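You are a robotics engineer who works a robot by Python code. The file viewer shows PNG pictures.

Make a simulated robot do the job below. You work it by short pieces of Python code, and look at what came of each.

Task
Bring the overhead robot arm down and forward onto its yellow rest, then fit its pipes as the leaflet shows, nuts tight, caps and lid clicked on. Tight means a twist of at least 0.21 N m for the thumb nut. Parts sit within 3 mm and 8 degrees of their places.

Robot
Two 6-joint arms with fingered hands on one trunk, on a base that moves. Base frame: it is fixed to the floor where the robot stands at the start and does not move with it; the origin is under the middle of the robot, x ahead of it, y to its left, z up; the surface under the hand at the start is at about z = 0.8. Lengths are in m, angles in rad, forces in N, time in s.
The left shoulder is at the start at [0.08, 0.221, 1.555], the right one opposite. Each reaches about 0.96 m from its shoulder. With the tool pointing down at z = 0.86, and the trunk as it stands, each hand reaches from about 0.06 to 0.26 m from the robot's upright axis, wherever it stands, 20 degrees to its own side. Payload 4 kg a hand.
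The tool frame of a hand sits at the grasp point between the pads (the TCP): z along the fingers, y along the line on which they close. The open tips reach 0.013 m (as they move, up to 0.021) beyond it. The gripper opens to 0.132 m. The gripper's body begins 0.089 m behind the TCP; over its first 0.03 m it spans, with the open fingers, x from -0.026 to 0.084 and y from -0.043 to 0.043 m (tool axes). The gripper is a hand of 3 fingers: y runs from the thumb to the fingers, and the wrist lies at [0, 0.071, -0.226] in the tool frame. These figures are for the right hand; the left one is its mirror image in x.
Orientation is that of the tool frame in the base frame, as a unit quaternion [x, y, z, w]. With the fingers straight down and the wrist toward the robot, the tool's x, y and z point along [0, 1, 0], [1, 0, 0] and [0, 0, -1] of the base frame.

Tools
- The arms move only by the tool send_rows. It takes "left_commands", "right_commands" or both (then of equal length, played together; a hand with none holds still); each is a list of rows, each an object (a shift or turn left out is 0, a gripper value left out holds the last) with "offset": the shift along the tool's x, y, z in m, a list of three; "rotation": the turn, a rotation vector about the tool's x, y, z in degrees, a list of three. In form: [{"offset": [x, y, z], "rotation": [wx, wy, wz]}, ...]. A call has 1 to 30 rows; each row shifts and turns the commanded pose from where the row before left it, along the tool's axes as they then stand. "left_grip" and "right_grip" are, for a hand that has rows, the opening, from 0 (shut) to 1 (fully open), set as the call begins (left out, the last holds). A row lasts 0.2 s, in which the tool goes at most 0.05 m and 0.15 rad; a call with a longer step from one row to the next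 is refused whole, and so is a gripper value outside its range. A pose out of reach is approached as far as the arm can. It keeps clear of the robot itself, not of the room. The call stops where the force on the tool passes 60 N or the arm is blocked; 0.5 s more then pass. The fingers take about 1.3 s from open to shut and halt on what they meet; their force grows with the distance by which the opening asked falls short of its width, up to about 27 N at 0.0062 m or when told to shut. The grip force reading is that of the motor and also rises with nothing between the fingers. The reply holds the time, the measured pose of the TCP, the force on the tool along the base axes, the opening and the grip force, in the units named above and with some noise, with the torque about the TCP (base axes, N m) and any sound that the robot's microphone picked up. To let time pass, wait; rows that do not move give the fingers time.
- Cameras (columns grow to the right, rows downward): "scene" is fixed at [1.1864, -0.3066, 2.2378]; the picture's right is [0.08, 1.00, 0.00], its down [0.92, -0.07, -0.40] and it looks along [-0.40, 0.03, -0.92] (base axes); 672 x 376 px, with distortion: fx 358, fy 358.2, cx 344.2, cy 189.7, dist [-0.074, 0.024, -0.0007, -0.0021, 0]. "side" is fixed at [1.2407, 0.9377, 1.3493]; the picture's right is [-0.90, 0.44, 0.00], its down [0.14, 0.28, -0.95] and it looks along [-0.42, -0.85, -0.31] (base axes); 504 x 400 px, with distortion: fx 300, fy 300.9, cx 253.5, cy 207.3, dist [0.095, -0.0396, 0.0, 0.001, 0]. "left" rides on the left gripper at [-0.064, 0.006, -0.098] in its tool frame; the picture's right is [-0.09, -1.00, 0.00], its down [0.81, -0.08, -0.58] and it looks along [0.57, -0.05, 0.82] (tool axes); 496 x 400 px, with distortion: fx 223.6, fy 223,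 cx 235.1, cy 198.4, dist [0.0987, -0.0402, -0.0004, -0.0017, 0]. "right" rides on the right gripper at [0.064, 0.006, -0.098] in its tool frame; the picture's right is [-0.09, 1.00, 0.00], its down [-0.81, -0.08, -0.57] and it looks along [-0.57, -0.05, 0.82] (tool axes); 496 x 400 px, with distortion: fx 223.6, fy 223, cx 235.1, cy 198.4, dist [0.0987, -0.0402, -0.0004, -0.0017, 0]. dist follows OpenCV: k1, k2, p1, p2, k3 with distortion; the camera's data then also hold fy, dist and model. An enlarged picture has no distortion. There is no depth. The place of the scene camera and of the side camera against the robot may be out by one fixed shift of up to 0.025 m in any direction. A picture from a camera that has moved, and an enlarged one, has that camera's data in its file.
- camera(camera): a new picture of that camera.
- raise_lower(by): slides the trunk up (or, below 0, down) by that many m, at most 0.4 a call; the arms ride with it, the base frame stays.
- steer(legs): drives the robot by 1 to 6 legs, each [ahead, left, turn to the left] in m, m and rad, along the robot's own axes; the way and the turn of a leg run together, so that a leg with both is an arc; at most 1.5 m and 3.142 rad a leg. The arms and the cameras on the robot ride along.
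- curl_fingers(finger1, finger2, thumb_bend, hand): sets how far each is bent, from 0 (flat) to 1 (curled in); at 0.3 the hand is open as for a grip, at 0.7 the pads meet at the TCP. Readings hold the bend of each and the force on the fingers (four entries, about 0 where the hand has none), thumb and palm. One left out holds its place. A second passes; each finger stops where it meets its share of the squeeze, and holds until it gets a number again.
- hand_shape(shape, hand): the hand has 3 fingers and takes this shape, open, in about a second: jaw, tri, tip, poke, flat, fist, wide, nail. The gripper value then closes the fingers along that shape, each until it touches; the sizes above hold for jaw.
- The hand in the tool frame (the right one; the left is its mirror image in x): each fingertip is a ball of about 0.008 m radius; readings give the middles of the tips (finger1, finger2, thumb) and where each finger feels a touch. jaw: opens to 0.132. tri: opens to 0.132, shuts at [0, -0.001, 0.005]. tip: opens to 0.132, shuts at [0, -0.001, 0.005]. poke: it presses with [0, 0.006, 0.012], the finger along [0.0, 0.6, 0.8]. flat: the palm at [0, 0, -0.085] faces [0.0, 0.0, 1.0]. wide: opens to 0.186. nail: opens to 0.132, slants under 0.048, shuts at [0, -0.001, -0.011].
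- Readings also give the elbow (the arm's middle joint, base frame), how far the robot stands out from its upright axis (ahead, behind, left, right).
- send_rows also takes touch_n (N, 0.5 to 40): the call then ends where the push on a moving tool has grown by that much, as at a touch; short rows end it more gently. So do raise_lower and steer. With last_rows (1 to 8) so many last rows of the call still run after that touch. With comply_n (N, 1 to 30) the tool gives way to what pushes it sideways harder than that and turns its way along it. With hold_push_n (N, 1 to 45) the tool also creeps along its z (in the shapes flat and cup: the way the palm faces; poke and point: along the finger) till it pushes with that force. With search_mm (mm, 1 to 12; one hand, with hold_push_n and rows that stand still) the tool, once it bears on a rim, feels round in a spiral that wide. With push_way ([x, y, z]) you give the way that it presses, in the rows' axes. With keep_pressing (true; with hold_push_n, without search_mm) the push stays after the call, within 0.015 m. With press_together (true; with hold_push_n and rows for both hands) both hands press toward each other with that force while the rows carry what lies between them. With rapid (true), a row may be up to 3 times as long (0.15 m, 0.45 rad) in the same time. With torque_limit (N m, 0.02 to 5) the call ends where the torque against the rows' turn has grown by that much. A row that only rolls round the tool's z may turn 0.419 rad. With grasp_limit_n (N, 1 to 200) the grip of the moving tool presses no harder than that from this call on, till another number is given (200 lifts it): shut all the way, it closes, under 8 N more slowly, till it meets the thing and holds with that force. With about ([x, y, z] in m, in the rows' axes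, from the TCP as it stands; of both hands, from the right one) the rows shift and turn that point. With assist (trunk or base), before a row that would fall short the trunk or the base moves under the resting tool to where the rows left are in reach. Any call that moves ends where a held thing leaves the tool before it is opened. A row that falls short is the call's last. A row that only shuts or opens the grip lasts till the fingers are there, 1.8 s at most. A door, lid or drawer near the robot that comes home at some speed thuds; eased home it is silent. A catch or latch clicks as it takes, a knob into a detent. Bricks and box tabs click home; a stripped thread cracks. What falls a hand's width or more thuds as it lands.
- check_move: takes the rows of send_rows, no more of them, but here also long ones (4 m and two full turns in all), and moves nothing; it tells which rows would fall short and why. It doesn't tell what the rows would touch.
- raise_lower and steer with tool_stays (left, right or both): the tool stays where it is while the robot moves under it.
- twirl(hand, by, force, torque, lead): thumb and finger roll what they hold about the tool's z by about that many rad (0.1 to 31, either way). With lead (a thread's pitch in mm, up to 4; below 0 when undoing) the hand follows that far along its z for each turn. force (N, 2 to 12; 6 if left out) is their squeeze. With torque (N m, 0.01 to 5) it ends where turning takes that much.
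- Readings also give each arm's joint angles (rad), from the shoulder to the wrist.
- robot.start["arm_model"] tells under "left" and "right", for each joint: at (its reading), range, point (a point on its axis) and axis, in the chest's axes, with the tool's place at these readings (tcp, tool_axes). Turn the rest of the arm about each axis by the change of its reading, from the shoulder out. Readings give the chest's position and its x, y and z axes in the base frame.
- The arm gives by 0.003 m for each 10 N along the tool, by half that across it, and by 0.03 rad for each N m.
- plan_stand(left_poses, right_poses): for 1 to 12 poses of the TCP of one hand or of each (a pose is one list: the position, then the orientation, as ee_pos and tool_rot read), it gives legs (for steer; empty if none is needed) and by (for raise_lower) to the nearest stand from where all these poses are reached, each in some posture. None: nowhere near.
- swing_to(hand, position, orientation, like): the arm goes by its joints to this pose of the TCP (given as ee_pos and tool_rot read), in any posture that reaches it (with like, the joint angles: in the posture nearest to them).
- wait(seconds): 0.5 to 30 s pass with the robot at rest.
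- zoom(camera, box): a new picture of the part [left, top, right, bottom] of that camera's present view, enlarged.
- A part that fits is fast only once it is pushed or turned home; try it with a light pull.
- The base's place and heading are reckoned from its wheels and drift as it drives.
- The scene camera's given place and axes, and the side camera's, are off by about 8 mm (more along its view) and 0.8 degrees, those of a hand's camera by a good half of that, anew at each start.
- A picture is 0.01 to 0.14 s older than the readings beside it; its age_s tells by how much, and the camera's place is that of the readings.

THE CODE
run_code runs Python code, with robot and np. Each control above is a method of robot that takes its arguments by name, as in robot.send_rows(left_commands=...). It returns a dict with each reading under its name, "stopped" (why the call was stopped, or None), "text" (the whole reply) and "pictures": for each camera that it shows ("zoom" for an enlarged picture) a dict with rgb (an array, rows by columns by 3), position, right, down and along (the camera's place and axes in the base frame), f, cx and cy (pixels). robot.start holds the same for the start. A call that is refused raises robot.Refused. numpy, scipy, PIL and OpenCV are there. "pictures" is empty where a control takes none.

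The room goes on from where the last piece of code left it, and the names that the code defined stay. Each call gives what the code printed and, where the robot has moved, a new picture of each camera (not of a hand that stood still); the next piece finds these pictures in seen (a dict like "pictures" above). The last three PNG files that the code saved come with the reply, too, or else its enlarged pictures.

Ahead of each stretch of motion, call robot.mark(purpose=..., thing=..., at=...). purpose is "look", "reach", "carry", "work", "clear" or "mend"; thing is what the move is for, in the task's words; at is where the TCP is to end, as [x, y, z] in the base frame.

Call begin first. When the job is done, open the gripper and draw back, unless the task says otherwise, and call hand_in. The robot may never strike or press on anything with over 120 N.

Request:
begin()

```text
The code runs in /workdir/runs/start0.
time: 0.0
left_ee_pos: [0.643, 0.1764, 0.9859]
left_tool_rot: [0.707, 0.707, -0.002, -0.001]
left_contact_force: [-0.6, 1.1, 0.4]
left_moment: [-0.05, 0.0, -0.01]
left_width: 0.1316
left_grasp_force: 0.1
left_shape: jaw
left_bend: [0.3, 0.3, 0.3]
left_finger forces: [0.0, 0.0, 0.1, 0.1, 0.1, 0.0]
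left_fingertips: [[-0.0123, 0.0735, 0.005], [0.0124, 0.0739, 0.0049], [0.0001, -0.0748, 0.0031]]
left_joint angles: [-0.07, 0.883, 0.0, 0.4, 0.049, -1.977, 0.073]
left_elbow: [0.394, 0.1983, 1.3486]
right_ee_pos: [0.5689, -0.4006, 0.9429]
right_tool_rot: [0.707, 0.707, -0.001, 0.0]
right_contact_force: [-0.2, 0.9, 0.9]
right_moment: [0.04, 0.0, 0.01]
right_width: 0.132
right_grasp_force: 0.1
right_shape: jaw
right_bend: [0.3, 0.3, 0.3]
right_finger forces: [0.1, 0.1, 0.0, 0.0, 0.1, 0.0]
right_fingertips: [[0.0124, 0.074, 0.0055], [-0.0121, 0.0738, 0.0051], [0.0, -0.0747, 0.0034]]
right_joint angles: [0.311, 0.649, 0.0, 0.71, -0.218, -2.021, -0.339]
right_elbow: [0.3264, -0.2985, 1.2786]
trunk travel left (down, up): [-0.808, 0.032]
robot x, y, heading: [0.002, -0.0023, 0.0]
stands out: [0.771, 0.29, 0.296, 0.449]
chest position: [0.0051, -0.0, 1.5559]
chest axes: [[1.0, 0.0, -0.0037], [0.0, 1.0, 0.0006], [0.0037, -0.0006, 1.0]]
at 0 s; pictures: scene, right, left, side
```

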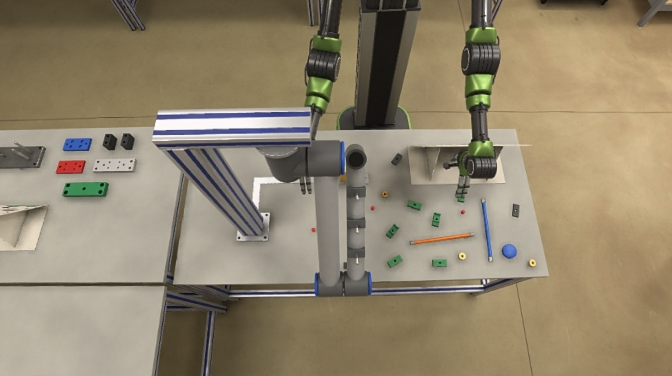

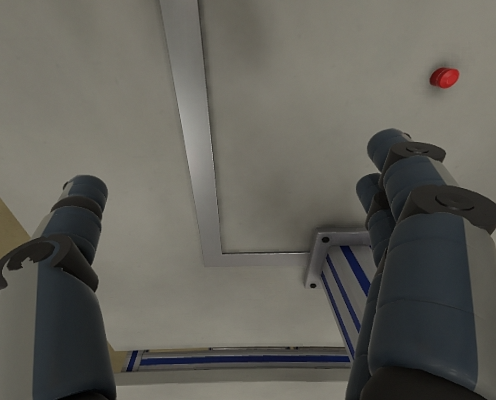

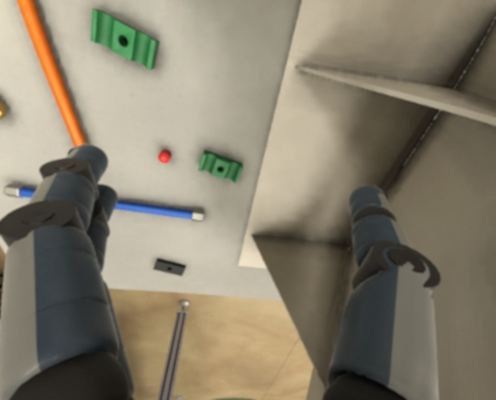

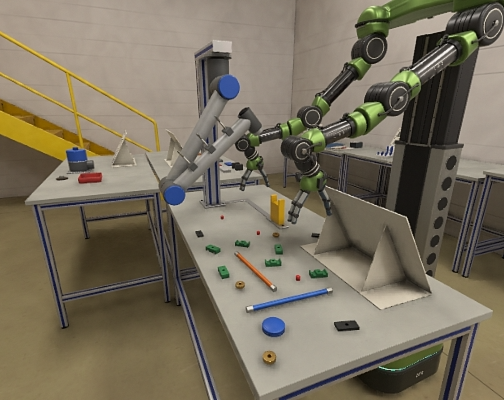

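```python
from PIL import Image
import cv2
print(robot.start.keys())
print(robot.start['text'] if 'text' in robot.start else '')
print(robot.start['arm_model'])
def z(cam,box,name):
    r=robot.zoom(camera=cam,box=box)
    p=r['pictures']['zoom']
    Image.fromarray(p['rgb']).save(name)
    print(name,p['rgb'].shape,{k:v for k,v in p.items() if k!='rgb'})
    return p
a=z('scene',[290,120,560,310],'a.png')
b=z('side',[140,30,330,240],'b.png')
c=z('side',[170,170,450,380],'c.png')
```

```text
dict_keys(['stopped', 'text', 'time', 'left_ee_pos', 'left_tool_rot', 'left_contact_force', 'left_moment', 'left_width', 'left_grasp_force', 'left_shape', 'left_bend', 'left_finger forces', 'left_fingertips', 'left_joint angles', 'left_elbow', 'right_ee_pos', 'right_tool_rot', 'right_contact_force', 'right_moment', 'right_width', 'right_grasp_force', 'right_shape', 'right_bend', 'right_finger forces', 'right_fingertips', 'right_joint angles', 'right_elbow', 'trunk travel left (down, up)', 'robot x, y, heading', 'stands out', 'chest position', 'chest axes', 'pictures', 'arm_model'])
time: 0.0
left_ee_pos: [0.643, 0.1764, 0.9859]
left_tool_rot: [0.707, 0.707, -0.002, -0.001]
left_contact_force: [-0.6, 1.1, 0.4]
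left_moment: [-0.05, 0.0, -0.01]
left_width: 0.1316
left_grasp_force: 0.1
left_shape: jaw
left_bend: [0.3, 0.3, 0.3]
left_finger forces: [0.0, 0.0, 0.1, 0.1, 0.1, 0.0]
left_fingertips: [[-0.0123, 0.0735, 0.005], [0.0124, 0.0739, 0.0049], [0.0001, -0.0748, 0.0031]]
left_joint angles: [-0.07, 0.883, 0.0, 0.4, 0.049, -1.977, 0.073]
left_elbow: [0.394, 0.1983, 1.3486]
right_ee_pos: [0.5689, -0.4006, 0.9429]
right_tool_rot: [0.707, 0.707, -0.001, 0.0]
right_contact_force: [-0.2, 0.9, 0.9]
right_moment: [0.04, 0.0, 0.01]
right_width: 0.132
right_grasp_force: 0.1
right_shape: jaw
right_bend: [0.3, 0.3, 0.3]
right_finger forces: [0.1, 0.1, 0.0, 0.0, 0.1, 0.0]
right_fingertips: [[0.0124, 0.074, 0.0055], [-0.0121, 0.0738, 0.0051], [0.0, -0.0747, 0.0034]]
right_joint angles: [0.311, 0.649, 0.0, 0.71, -0.218, -2.021, -0.339]
right_elbow: [0.3264, -0.2985, 1.2786]
trunk travel left (down, up): [-0.808, 0.032]
robot x, y, heading: [0.002, -0.0023, 0.0]
stands out: [0.771, 0.29, 0.296, 0.449]
chest position: [0.0051, -0.0, 1.5559]
chest axes: [[1.0, 0.0, -0.0037], [0.0, 1.0, 0.0006], [0.0037, -0.0006, 1.0]]
{'left': {'at': [-0.06964, 0.88401, 0.0, 0.39985, 0.04852, -1.97816, 0.07278], 'range': [[-1.8675, 1.8675], [-1.15192, 2.16421], [0.0, 0.0], [0.03491, 2.56563], [-2.86234, 2.86234], [-2.00713, 2.00713], [-3.00197, 3.00197]], 'point': [[0.0739, 0.2219, 0.1039], [0.0743, 0.2218, 0.0003], [0.1613, 0.2157, -0.0707], [0.3883, 0.1998, -0.207], [0.4825, 0.1932, -0.274], [0.7053, 0.1777, -0.339], [0.6606, 0.1776, -0.3929]], 'axis': [[-0.0037, 0.0006, 1.0], [-0.0696, -0.9976, 0.0004], [0.0, 0.0, 0.0], [-0.0696, -0.9976, 0.0004], [-0.9578, 0.0669, 0.2795], [-0.056, -0.9973, 0.047], [0.6383, 0.0004, 0.7698]], 'slides': [False, False, False, False, False, False, False], 'tcp': [0.6359, 0.1775,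 -0.565], 'tool_axes': [[0.0001, 1.0, -0.0006], [1.0, -0.0001, 0.0058], [0.0058, -0.0006, -1.0]]}, 'right': {'at': [0.31015, 0.64891, 0.0, 0.71087, -0.21904, -2.02179, -0.3379], 'range': [[-1.8675, 1.8675], [-1.15192, 2.16421], [0.0, 0.0], [0.03491, 2.56563], [-2.86234, 2.86234], [-2.00713, 2.00713], [-3.00197, 3.00197]], 'point': [[0.0739, -0.2198, 0.1042], [0.0743, -0.2199, 0.0006], [0.1393, -0.2407, -0.0888], [0.3199, -0.2984, -0.2743], [0.4144, -0.3287, -0.334], [0.6311, -0.3981, -0.3819], [0.5865, -0.3981, -0.4358]], 'axis': [[0.0037, -0.0006, -1.0], [-0.3052, -0.9523, -0.0005], [0.0, 0.0, 0.0], [-0.3052, -0.9523, -0.0005], [0.9319, -0.2985, -0.2059], [-0.2553, -0.9433, 0.2121], [-0.638, -0.0005, -0.77]], 'slides': [False, False, False, False, False, False, False], 'tcp': [0.5618, -0.3983, -0.608], 'tool_axes': [[0.0001, 1.0, -0.0007], [1.0, -0.0001, 0.0062], [0.0062, -0.0007, -1.0]]}}
a.png (378, 672, 3) {'position': array([ 1.1864, -0.3066,  2.2378]), 'right': array([0.0755, 0.9971, 0.    ]), 'down': array([ 0.9153, -0.0693, -0.3969]), 'along': array([-0.3957,  0.03  , -0.9179]), 'f': 688.4, 'cx': 173.1, 'cy': 137.7, 'age_s': 0.101}
b.png (396, 504, 3) {'position': array([1.2407, 0.9377, 1.3493]), 'right': array([-0.8992,  0.4375,  0.    ]), 'down': array([ 0.1361,  0.2797, -0.9504]), 'along': array([-0.4158, -0.8546, -0.3111]), 'f': 579.6, 'cx': 286.9, 'cy': 332.4, 'age_s': 0.109}
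c.png (396, 504, 3) {'position': array([1.2407, 0.9377, 1.3493]), 'right': array([-0.8992,  0.4375,  0.    ]), 'down': array([ 0.1361,  0.2797, -0.9504]), 'along': array([-0.4158, -0.8546, -0.3111]), 'f': 554.2, 'cx': 152.9, 'cy': 77.2, 'age_s': 0.109}
at 0 s; pictures: a.png, b.png, c.png
```

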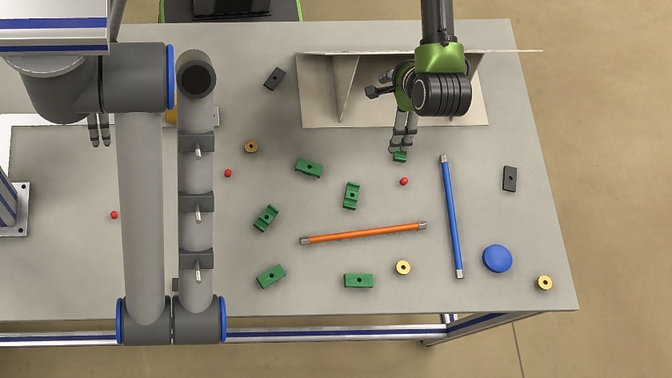

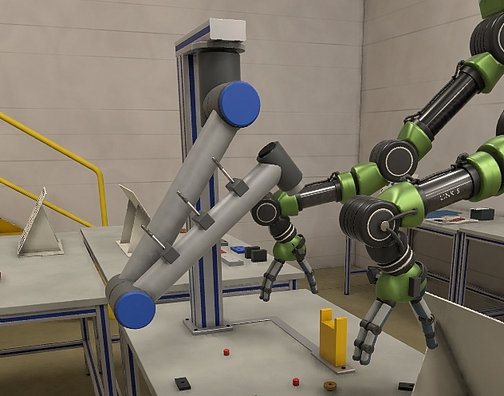

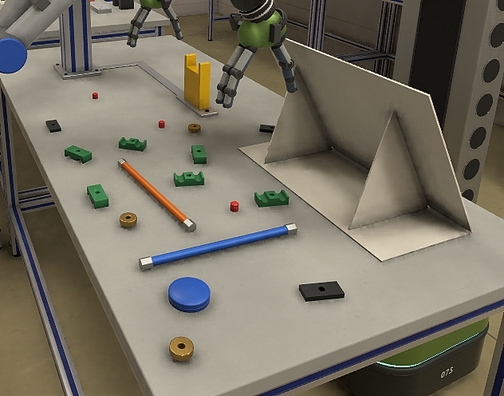

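```python
def zz(cam,box,name,scale=2):
    r=robot.zoom(camera=cam,box=box)
    p=r['pictures']['zoom']
    im=Image.fromarray(p['rgb'])
    im=im.resize((im.width*scale,im.height*scale),Image.BICUBIC)
    im.save(name)
    print(name,p['rgb'].shape,{k:v for k,v in p.items() if k!='rgb'})
    return p
a=zz('scene',[280,130,420,310],'a.png')
b=zz('side',[155,100,275,215],'b.png')
c=zz('side',[185,190,315,300],'c.png')
```

```text
a.png (378, 672, 3) {'position': array([ 1.1864, -0.3066,  2.2378]), 'right': array([0.0755, 0.9971, 0.    ]), 'down': array([ 0.9153, -0.0693, -0.3969]), 'along': array([-0.3957,  0.03  , -0.9179]), 'f': 743.3, 'cx': 323.3, 'cy': 124.5, 'age_s': 0.101}
b.png (396, 504, 3) {'position': array([1.2407, 0.9377, 1.3493]), 'right': array([-0.8992,  0.4375,  0.    ]), 'down': array([ 0.1361,  0.2797, -0.9504]), 'along': array([-0.4158, -0.8546, -0.3111]), 'f': 1046.2, 'cx': 384.8, 'cy': 368.7, 'age_s': 0.109}
c.png (396, 504, 3) {'position': array([1.2407, 0.9377, 1.3493]), 'right': array([-0.8992,  0.4375,  0.    ]), 'down': array([ 0.1361,  0.2797, -0.9504]), 'along': array([-0.4158, -0.8546, -0.3111]), 'f': 1089.7, 'cx': 264.5, 'cy': 62.6, 'age_s': 0.109}
at 0 s; pictures: a.png, b.png, c.png
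```

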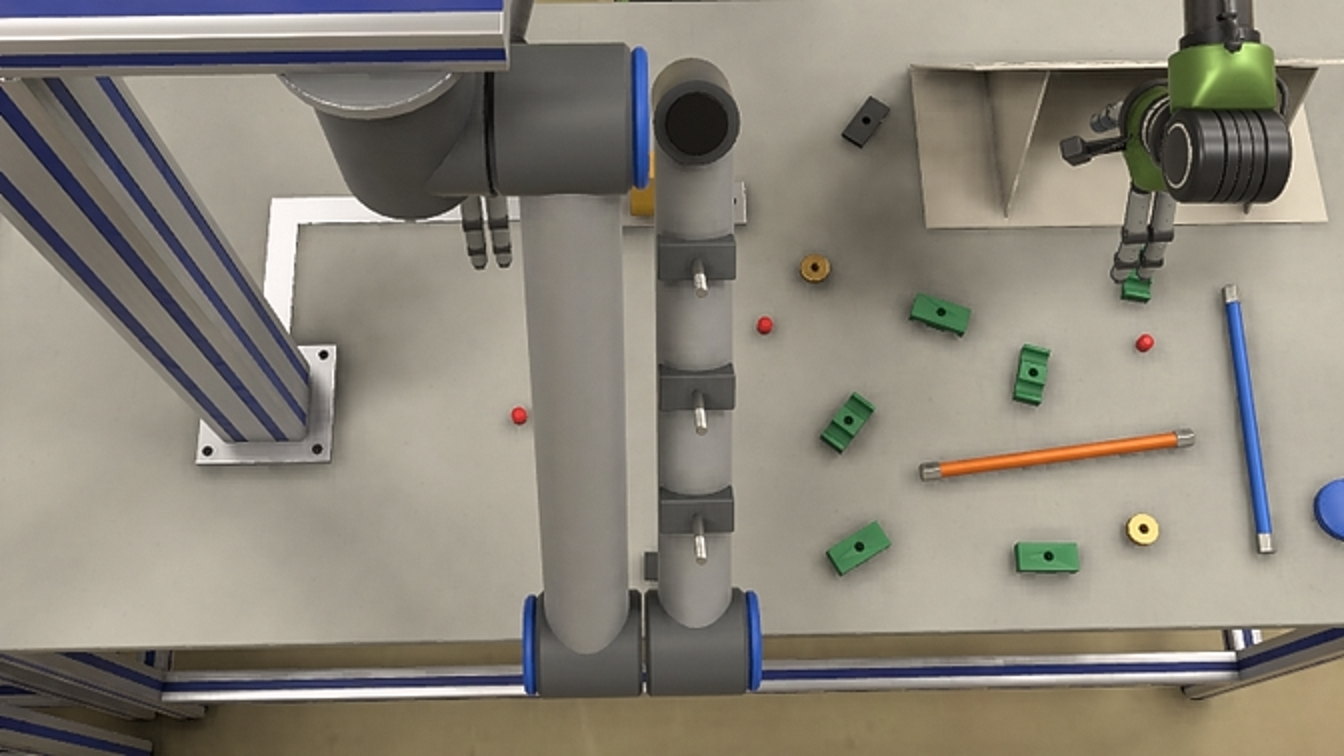

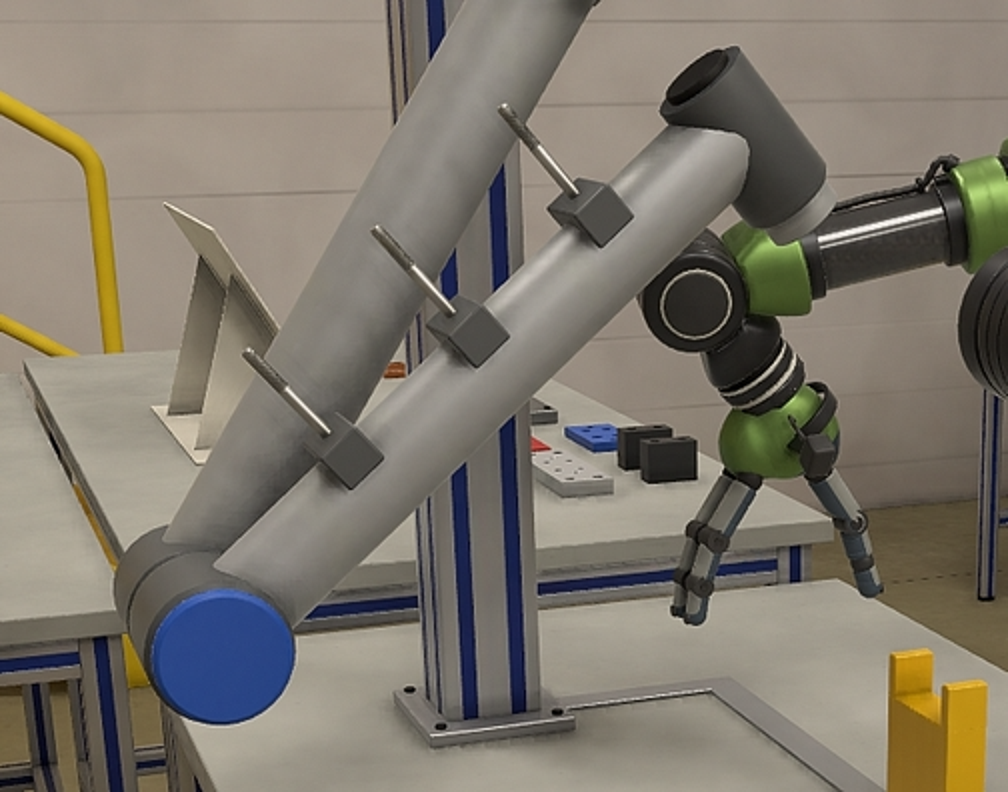

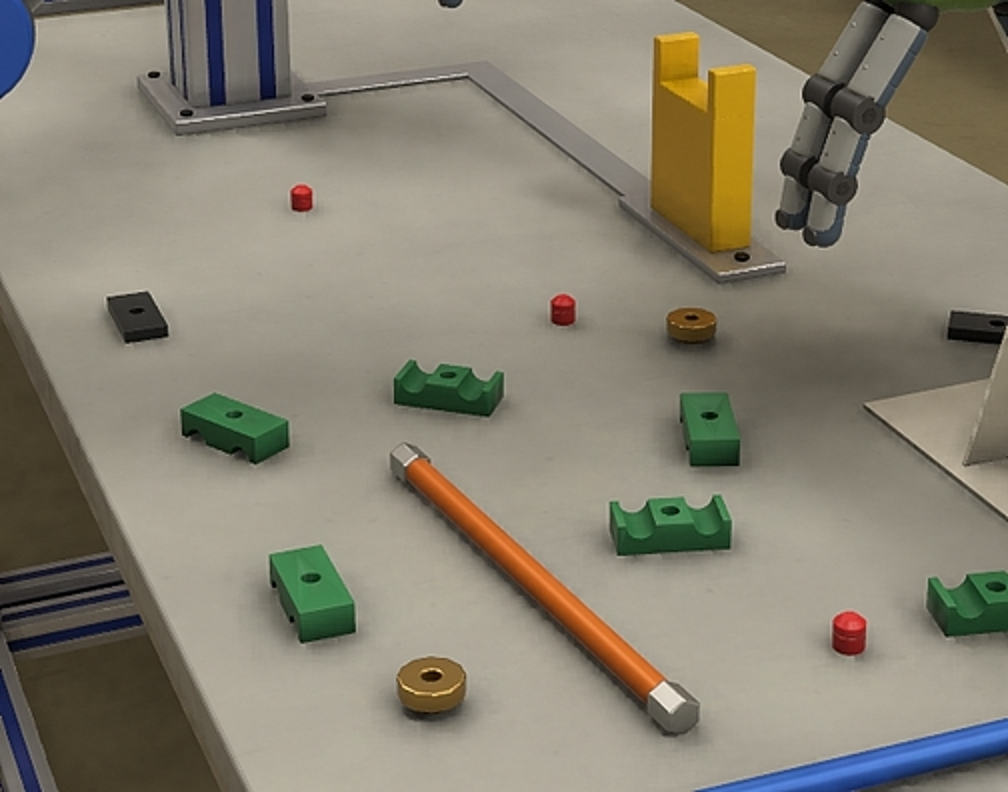

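```python
from scipy.spatial.transform import Rotation as Rot
np.set_printoptions(precision=4,suppress=True,linewidth=160)
S=robot.start
for k,p in S['pictures'].items(): print(k,{kk:v for kk,v in p.items() if kk!='rgb'})
def ray(p,u,v):
    if 'dist' in p and p['dist'] is not None:
        K=np.array([[p['f'],0,p['cx']],[0,p.get('fy',p['f']),p['cy']],[0,0,1]],float)
        xy=cv2.undistortPoints(np.array([[[u,v]]],float),K,np.array(p['dist'],float))[0,0]
    else:
        xy=np.array([(u-p['cx'])/p['f'],(v-p['cy'])/p.get('fy',p['f'])])
    d=xy[0]*np.array(p['right'])+xy[1]*np.array(p['down'])+np.array(p['along'])
    return np.array(p['position'],float),d/np.linalg.norm(d)
def onz(p,u,v,zv):
    o,d=ray(p,u,v); return o+d*(zv-o[2])/d[2]
def tri(*obs):
    A=np.zeros((3,3));b=np.zeros(3);rs=[]
    for p,u,v in obs:
        o,d=ray(p,u,v);M=np.eye(3)-np.outer(d,d);A+=M;b+=M@o;rs.append((o,d))
    X=np.linalg.solve(A,b)
    return X,[float(np.linalg.norm(np.cross(X-o,d))) for o,d in rs]
def proj(p,X):
    X=np.atleast_2d(np.array(X,float))-np.array(p['position'])
    c=np.stack([X@np.array(p['right']),X@np.array(p['down']),X@np.array(p['along'])],1)
    x=c[:,0]/c[:,2];y=c[:,1]/c[:,2]
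    if 'dist' in p and p['dist'] is not None:
        k1,k2,p1,p2,k3=p['dist'];r2=x*x+y*y;f=1+k1*r2+k2*r2*r2+k3*r2**3
        x,y=x*f+2*p1*x*y+p2*(r2+2*x*x),y*f+p1*(r2+2*y*y)+2*p2*x*y
    return np.stack([p['f']*x+p['cx'],p.get('fy',p['f'])*y+p['cy']],1)
SC=S['pictures']['scene'];SD=S['pictures']['side']
def Z(p,u,v,s=2): return (p,(u+0.5)/s-0.5,(v+0.5)/s-0.5)
print('red1',tri(Z(a,519,415),Z(c,301,197)))
print('red2',tri(Z(a,765,325),Z(c,563,309)))
print('red3',tri(Z(a,1145,343),Z(c,849,633)))
print('nut1 top',tri(Z(a,815,267),Z(c,691,318)))
print('nut2 top',tri(Z(a,1143,528),Z(c,431,676)))
print('stud tips',tri(Z(a,702,293),Z(b,503,108)),tri(Z(a,702,428),Z(b,377,229)),tri(Z(a,702,558),Z(b,247,352)))
print('stud base',tri(Z(a,698,262),Z(b,575,195)),tri(Z(a,698,395),Z(b,452,312)),tri(Z(a,698,522),Z(b,327,433)))
print('elbow cap',tri(Z(a,757,640),Z(b,222,657)))
print('wrist top',tri(Z(a,697,124),Z(b,696,77)))
print('leaflet corners',tri((SC,408,146),(SD,327,186)),tri((SC,531,145),(SD,411,216)), onz(SC,412,184,0.8),onz(SC,505,183,0.8), onz(SD,379,307,0.8),onz(SD,433,292,0.8))
```

```text
scene {'position': array([ 1.1864, -0.3066,  2.2378]), 'right': array([0.0755, 0.9971, 0.    ]), 'down': array([ 0.9153, -0.0693, -0.3969]), 'along': array([-0.3957,  0.03  , -0.9179]), 'f': 358.0, 'cx': 344.2, 'cy': 189.7, 'fy': 358.2, 'dist': array([-0.074 ,  0.024 , -0.0007, -0.0021,  0.    ]), 'model': 'radial', 'age_s': 0.101}
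right {'position': array([ 0.5753, -0.3346,  1.0422]), 'right': array([ 0.9956, -0.0938, -0.0017]), 'down': array([-0.0757, -0.814 ,  0.5759]), 'along': array([-0.0554, -0.5733, -0.8174]), 'f': 223.6, 'cx': 235.1, 'cy': 198.4, 'fy': 223.0, 'dist': array([ 0.0987, -0.0402, -0.0004, -0.0017,  0.    ]), 'model': 'radial', 'age_s': 0.098}
left {'position': array([0.6497, 0.1129, 1.0838]), 'right': array([-0.9957, -0.0929,  0.0014]), 'down': array([-0.0751,  0.8138,  0.5764]), 'along': array([-0.0547,  0.5738, -0.8172]), 'f': 223.6, 'cx': 235.1, 'cy': 198.4, 'fy': 223.0, 'dist': array([ 0.0987, -0.0402, -0.0004, -0.0017,  0.    ]), 'model': 'radial', 'age_s': 0.128}
side {'position': array([1.2407, 0.9377, 1.3493]), 'right': array([-0.8992,  0.4375,  0.    ]), 'down': array([ 0.1361,  0.2797, -0.9504]), 'along': array([-0.4158, -0.8546, -0.3111]), 'f': 300.0, 'cx': 253.5, 'cy': 207.3, 'fy': 300.9, 'dist': array([ 0.095 , -0.0396,  0.    ,  0.001 ,  0.    ]), 'model': 'radial', 'age_s': 0.109}
red1 (array([ 0.7568, -0.4008,  0.8369]), [0.007585181447474369, 0.007585181447474286])
red2 (array([ 0.6806, -0.1511,  0.8345]), [0.007508914327235751, 0.007508914327235654])
red3 (array([0.7267, 0.227 , 0.8291]), [0.00780568805199892, 0.00780568805199894])
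nut1 top (array([ 0.6239, -0.0946,  0.8399]), [0.007581511679745848, 0.007581511679745863])
nut2 top (array([0.9131, 0.1853, 0.8344]), [0.008300067669869024, 0.008300067669868705])
stud tips (array([ 0.83  , -0.2441,  1.3212]), [0.0044710641443226305, 0.004471064144322473]) (array([ 0.9045, -0.2486,  1.2564]), [0.005687919820228199, 0.0056879198202279425]) (array([ 0.9807, -0.253 ,  1.1913]), [0.006631625413577886, 0.006631625413577763])
stud base (array([ 0.788 , -0.2417,  1.2726]), [0.0052472010160721115, 0.005247201016072246]) (array([ 0.8646, -0.2462,  1.2082]), [0.004760146779129766, 0.004760146779129714]) (array([ 0.9415, -0.2506,  1.1425]), [0.004238279851065466, 0.0042382798510654405])
elbow cap (array([ 1.0168, -0.2067,  1.0298]), [0.007270246166022318, 0.00727024616602229])
wrist top (array([ 0.7126, -0.2379,  1.338 ]), [0.004564936501714142, 0.0045649365017139485])
leaflet corners (array([0.4836, 0.0048, 1.0436]), [0.023262031497714004, 0.023262031497713876]) (array([0.5597, 0.4524, 1.0858]), [0.0001695869697385111, 0.00016958696973846222]) [0.5619 0.0415 0.8   ] [0.5887 0.4626 0.8   ] [0.5846 0.418  0.8   ] [0.3743 0.4315 0.8   ]
at 0 s; pictures: none, as the robot has not moved
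```

```python
import pickle,os
PICS={}
def zoom(cam,box,key=None):
    p=robot.zoom(camera=cam,box=[int(v) for v in box])['pictures']['zoom']
    p['cam']=cam
    if key: PICS[key]=p
    return p
def show(p,name,scale=2,grid=0):
    im=Image.fromarray(p['rgb'] if isinstance(p,dict) else p)
    if scale!=1: im=im.resize((int(im.width*scale),int(im.height*scale)),Image.BICUBIC)
    im.save(name)
p1=zoom('left',[0,0,280,300],'L0a');show(p1,'a.png')
p2=zoom('side',[300,160,460,330],'S0leaf');show(p2,'b.png')
p3=zoom('side',[330,180,504,400],'S0base');show(p3,'c.png')
```

```text
at 0 s; pictures: a.png, b.png, c.png
```

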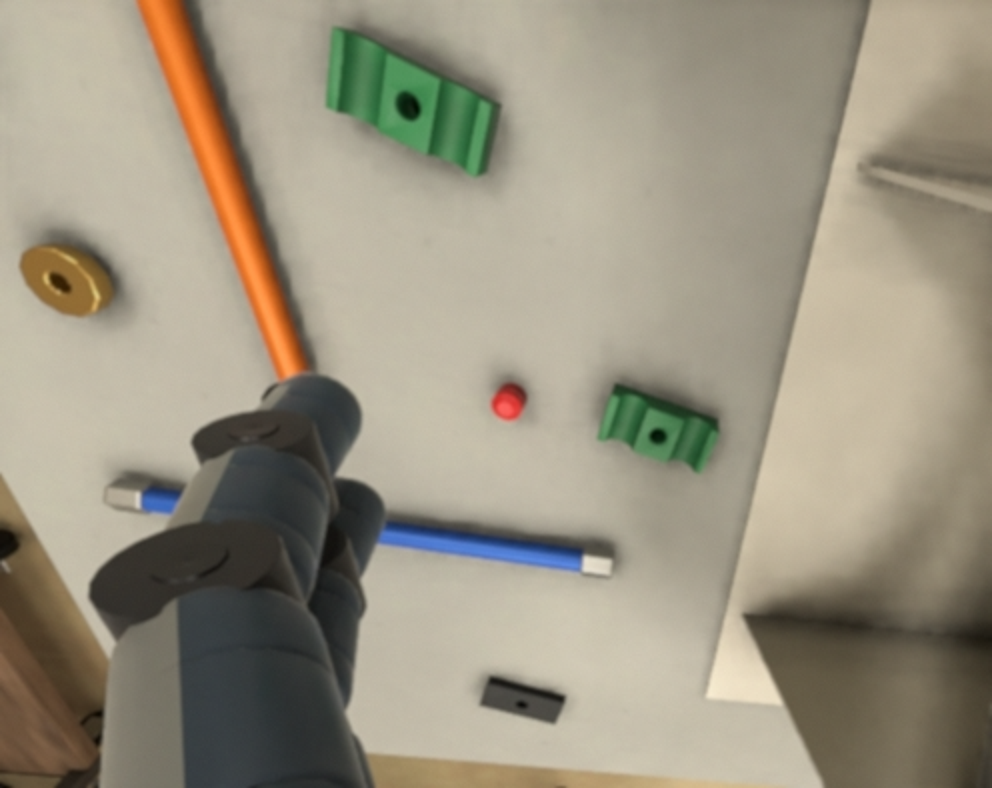

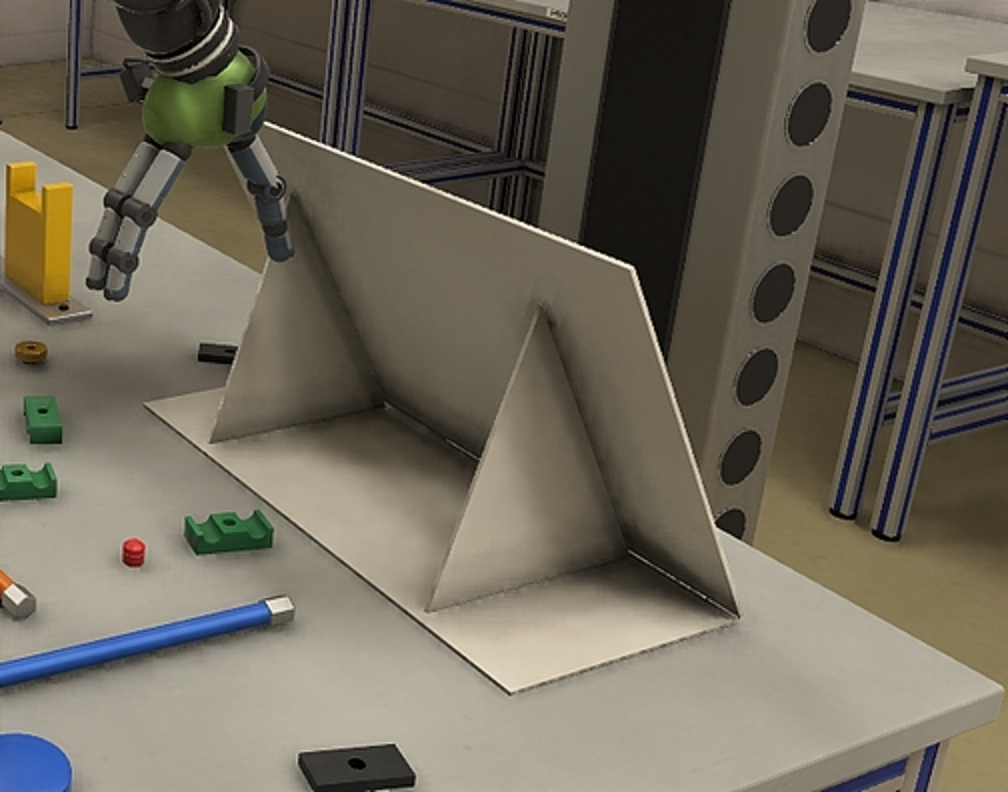

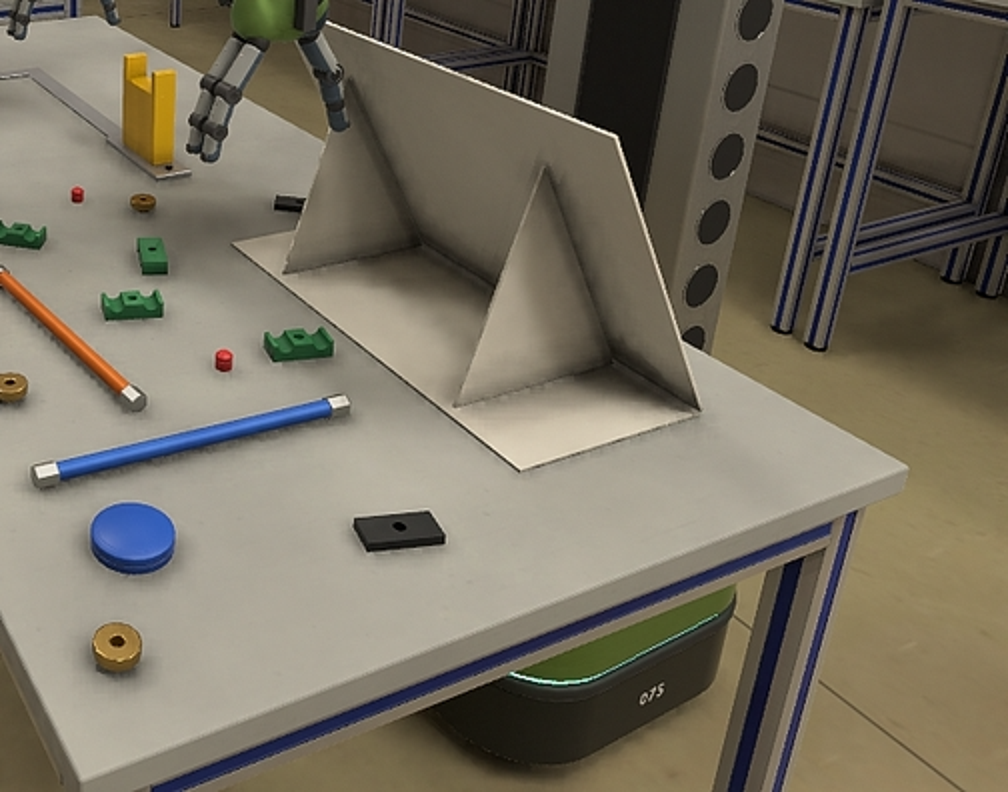

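```python
from PIL import ImageDraw
SIZE={'scene':(672,376),'side':(504,400),'left':(496,400),'right':(496,400)}
def cam(c): 
    p=robot.camera(camera=c)['pictures'][c]; p['cam']=c; return p
def zat(c,u,v,mag=6,key=None):
    W,H=SIZE[c];w=W/mag/2;h=H/mag/2
    u=np.clip(u,w,W-w);v=np.clip(v,h,H-h)
    return zoom(c,[round(u-w),round(v-h),round(u+w),round(v+h)],key)
def pose(r,h): return np.array(r[h+'_ee_pos'],float),Rot.from_quat(r[h+'_tool_rot']).as_matrix()
def tips(r,h):
    p,R=pose(r,h);return p+np.array(r[h+'_fingertips'])@R.T
def crop(p,u,v,half=40,s=5,marks=None):
    im=Image.fromarray(p['rgb']).crop((int(u)-half,int(v)-half,int(u)+half,int(v)+half)).resize((2*half*s,2*half*s),Image.BICUBIC)
    d=ImageDraw.Draw(im)
    for k in range((int(u)-half)//10*10+10,int(u)+half,10):
        x=(k-(int(u)-half)+0.5)*s; d.line([(x,0),(x,6)],fill='yellow'); 
        if k%20==0:d.text((x-8,8),str(k),fill='yellow')
    for k in range((int(v)-half)//10*10+10,int(v)+half,10):
        y=(k-(int(v)-half)+0.5)*s; d.line([(0,y),(6,y)],fill='yellow'); 
        if k%20==0:d.text((8,y-5),str(k),fill='yellow')
    for m in (marks if marks is not None else []):
        x=(m[0]-(int(u)-half)+0.5)*s;y=(m[1]-(int(v)-half)+0.5)*s
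        d.line([(x-5,y),(x+5,y)],fill='magenta');d.line([(x,y-5),(x,y+5)],fill='magenta')
    return im
def sheet(ims,name,cols=3):
    w=max(i.width for i in ims);h=max(i.height for i in ims)
    rows=(len(ims)+cols-1)//cols
    o=Image.new('RGB',(w*min(cols,len(ims)),h*rows))
    for k,i in enumerate(ims):o.paste(i,((k%cols)*w,(k//cols)*h))
    o.save(name)
def mk(p,marks,s=2,col='magenta'):
    im=Image.fromarray(p['rgb']);im=im.resize((im.width*s,im.height*s),Image.BICUBIC);d=ImageDraw.Draw(im)
    for m in marks:
        x=(m[0]+.5)*s-.5;y=(m[1]+.5)*s-.5
        d.line([(x-5,y),(x+5,y)],fill=col);d.line([(x,y-5),(x,y+5)],fill=col)
    return im
TL=tips(S,'left');TR=tips(S,'right')
u=proj(SD,TL).mean(0);p=zat('side',*u,6,'sdL');mk(p,proj(p,TL)).save('a.png')
u=proj(SD,TR).mean(0);p=zat('side',*u,6,'sdR');mk(p,proj(p,TR)).save('b.png')
u=proj(SC,TL).mean(0);p=zat('scene',*u,6,'scL');i1=mk(p,proj(p,TL))
u=proj(SC,TR).mean(0);p=zat('scene',*u,6,'scR');i2=mk(p,proj(p,TR))
sheet([i1,i2],'c.png',1)
```

```text
at 0 s; pictures: a.png, b.png, c.png
```

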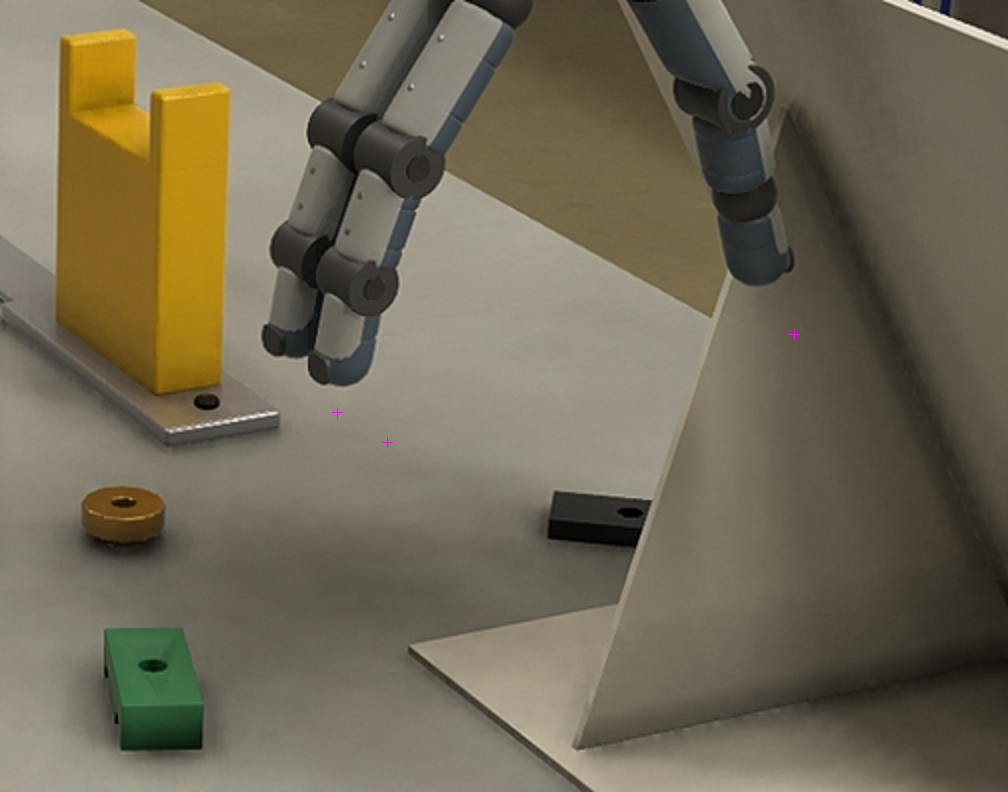

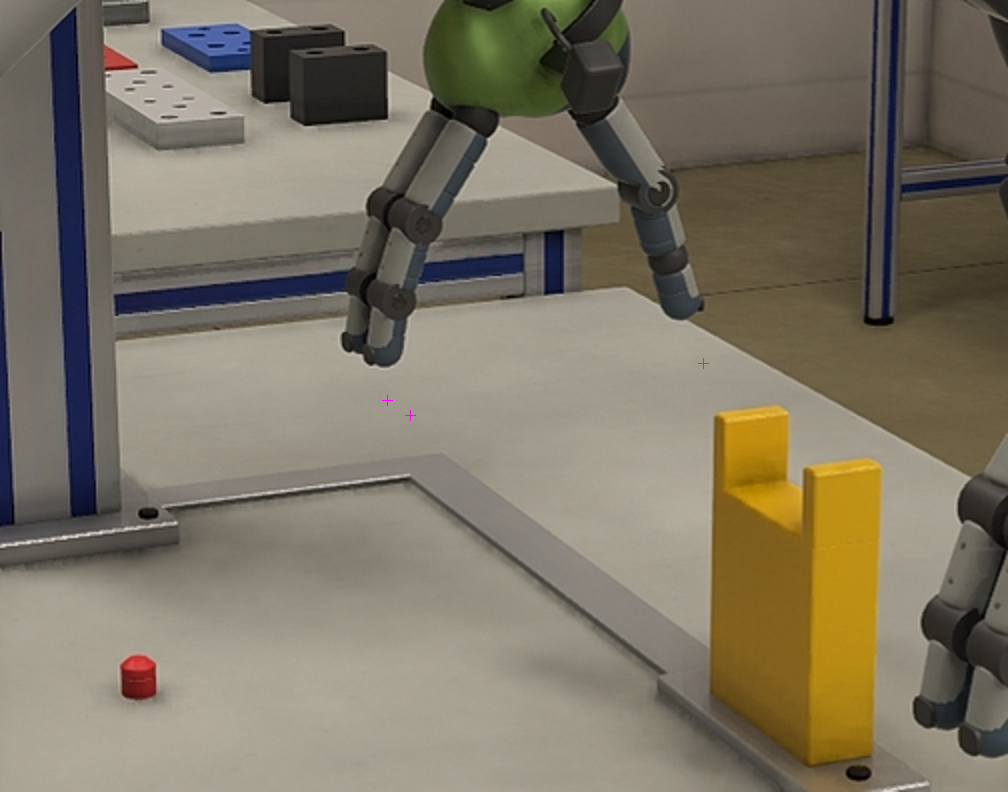

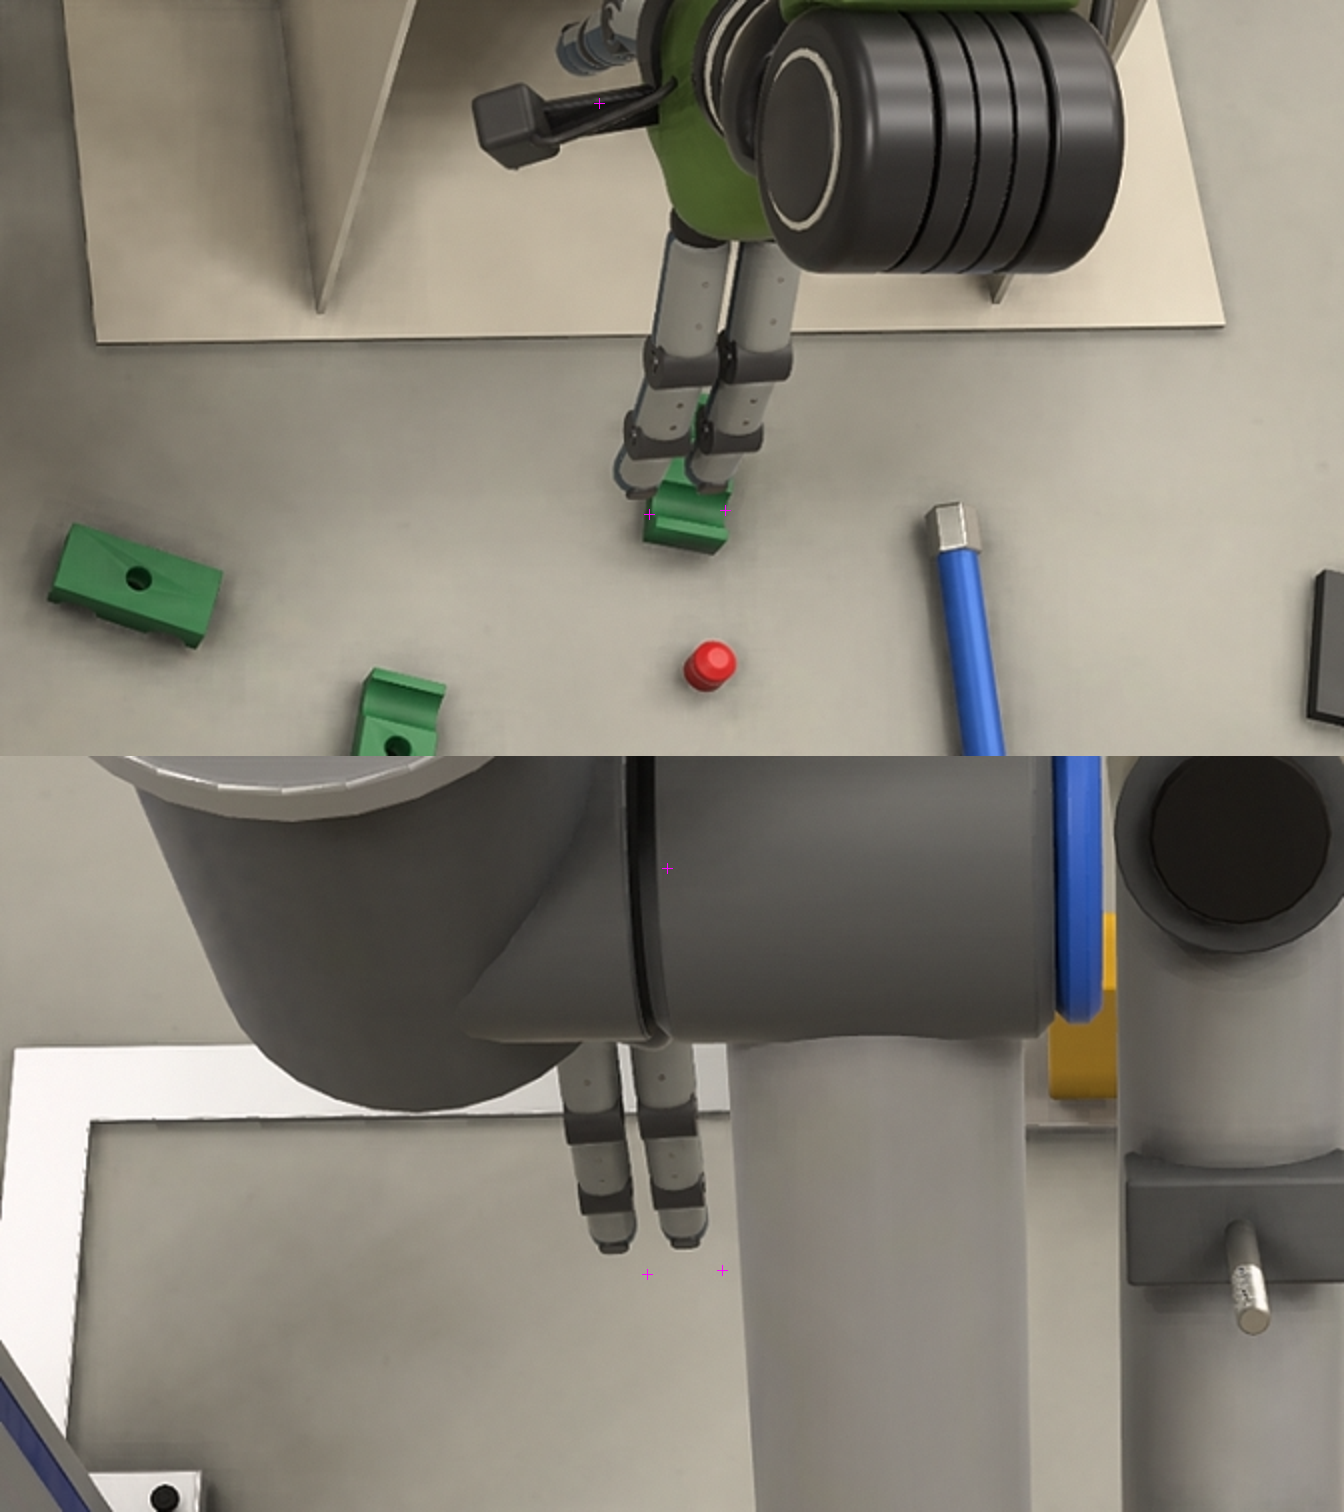

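```python
# approximate places from the scene picture
px={'lo1':(392.5,231.5),'lo2':(436,219.5),'lo3':(461,196),'up1':(414,205),'up2':(395,261),'up3':(440,263),
    'nut1':(385,194),'nut2':(462.5,256),'nut3':(532.5,263),'cap1':(313,229.5),'cap2':(373,208),'cap3':(463,212),
    'pl1':(397,159),'pl3':(516,210.5),'lid':(509.5,251),'orA':(412,242),'orB':(472,234.5),'blA':(483.5,201),'blB':(490.5,259)}
P0={k:onz(SC,*v,0.835) for k,v in px.items()}
P0['pl2']=onz(SD,200,234,0.83)
ims={'scene':[],'side':[]}
for k,X in P0.items():
    for c,C in (('scene',SC),('side',SD)):
        u=proj(C,X)[0];p=zat(c,*u,6,c+'_'+k);w=proj(p,X)[0]
        im=crop(p,*w,half=60,s=3);ImageDraw.Draw(im).text((300,340),k,fill='red');ims[c].append(im)
sheet(ims['scene'],'a.png',5);sheet(ims['side'],'b.png',5)
print(P0)
```

```text
{'lo1': array([ 0.7816, -0.0784,  0.835 ]), 'lo2': array([0.7447, 0.1089, 0.835 ]), 'lo3': array([0.6488, 0.2353, 0.835 ]), 'up1': array([0.6738, 0.0269, 0.835 ]), 'up2': array([ 0.9027, -0.0837,  0.835 ]), 'up3': array([0.9254, 0.0937, 0.835 ]), 'nut1': array([ 0.6146, -0.0892,  0.835 ]), 'nut2': array([0.9053, 0.1894, 0.835 ]), 'nut3': array([0.9585, 0.4694, 0.835 ]), 'cap1': array([ 0.7483, -0.4009,  0.835 ]), 'cap2': array([ 0.6738, -0.147 ,  0.835 ]), 'cap3': array([0.7211, 0.2291, 0.835 ]), 'pl1': array([ 0.4512, -0.0154,  0.835 ]), 'pl3': array([0.7328, 0.4593, 0.835 ]), 'lid': array([0.9019, 0.3867, 0.835 ]), 'orA': array([ 0.8315, -0.0051,  0.835 ]), 'orB': array([0.8207, 0.2466, 0.835 ]), 'blA': array([0.6791, 0.3281, 0.835 ]), 'blB': array([0.9271, 0.3006, 0.835 ]), 'pl2': array([ 0.9202, -0.2551,  0.83  ])}
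at 0 s; pictures: a.png, b.png
```

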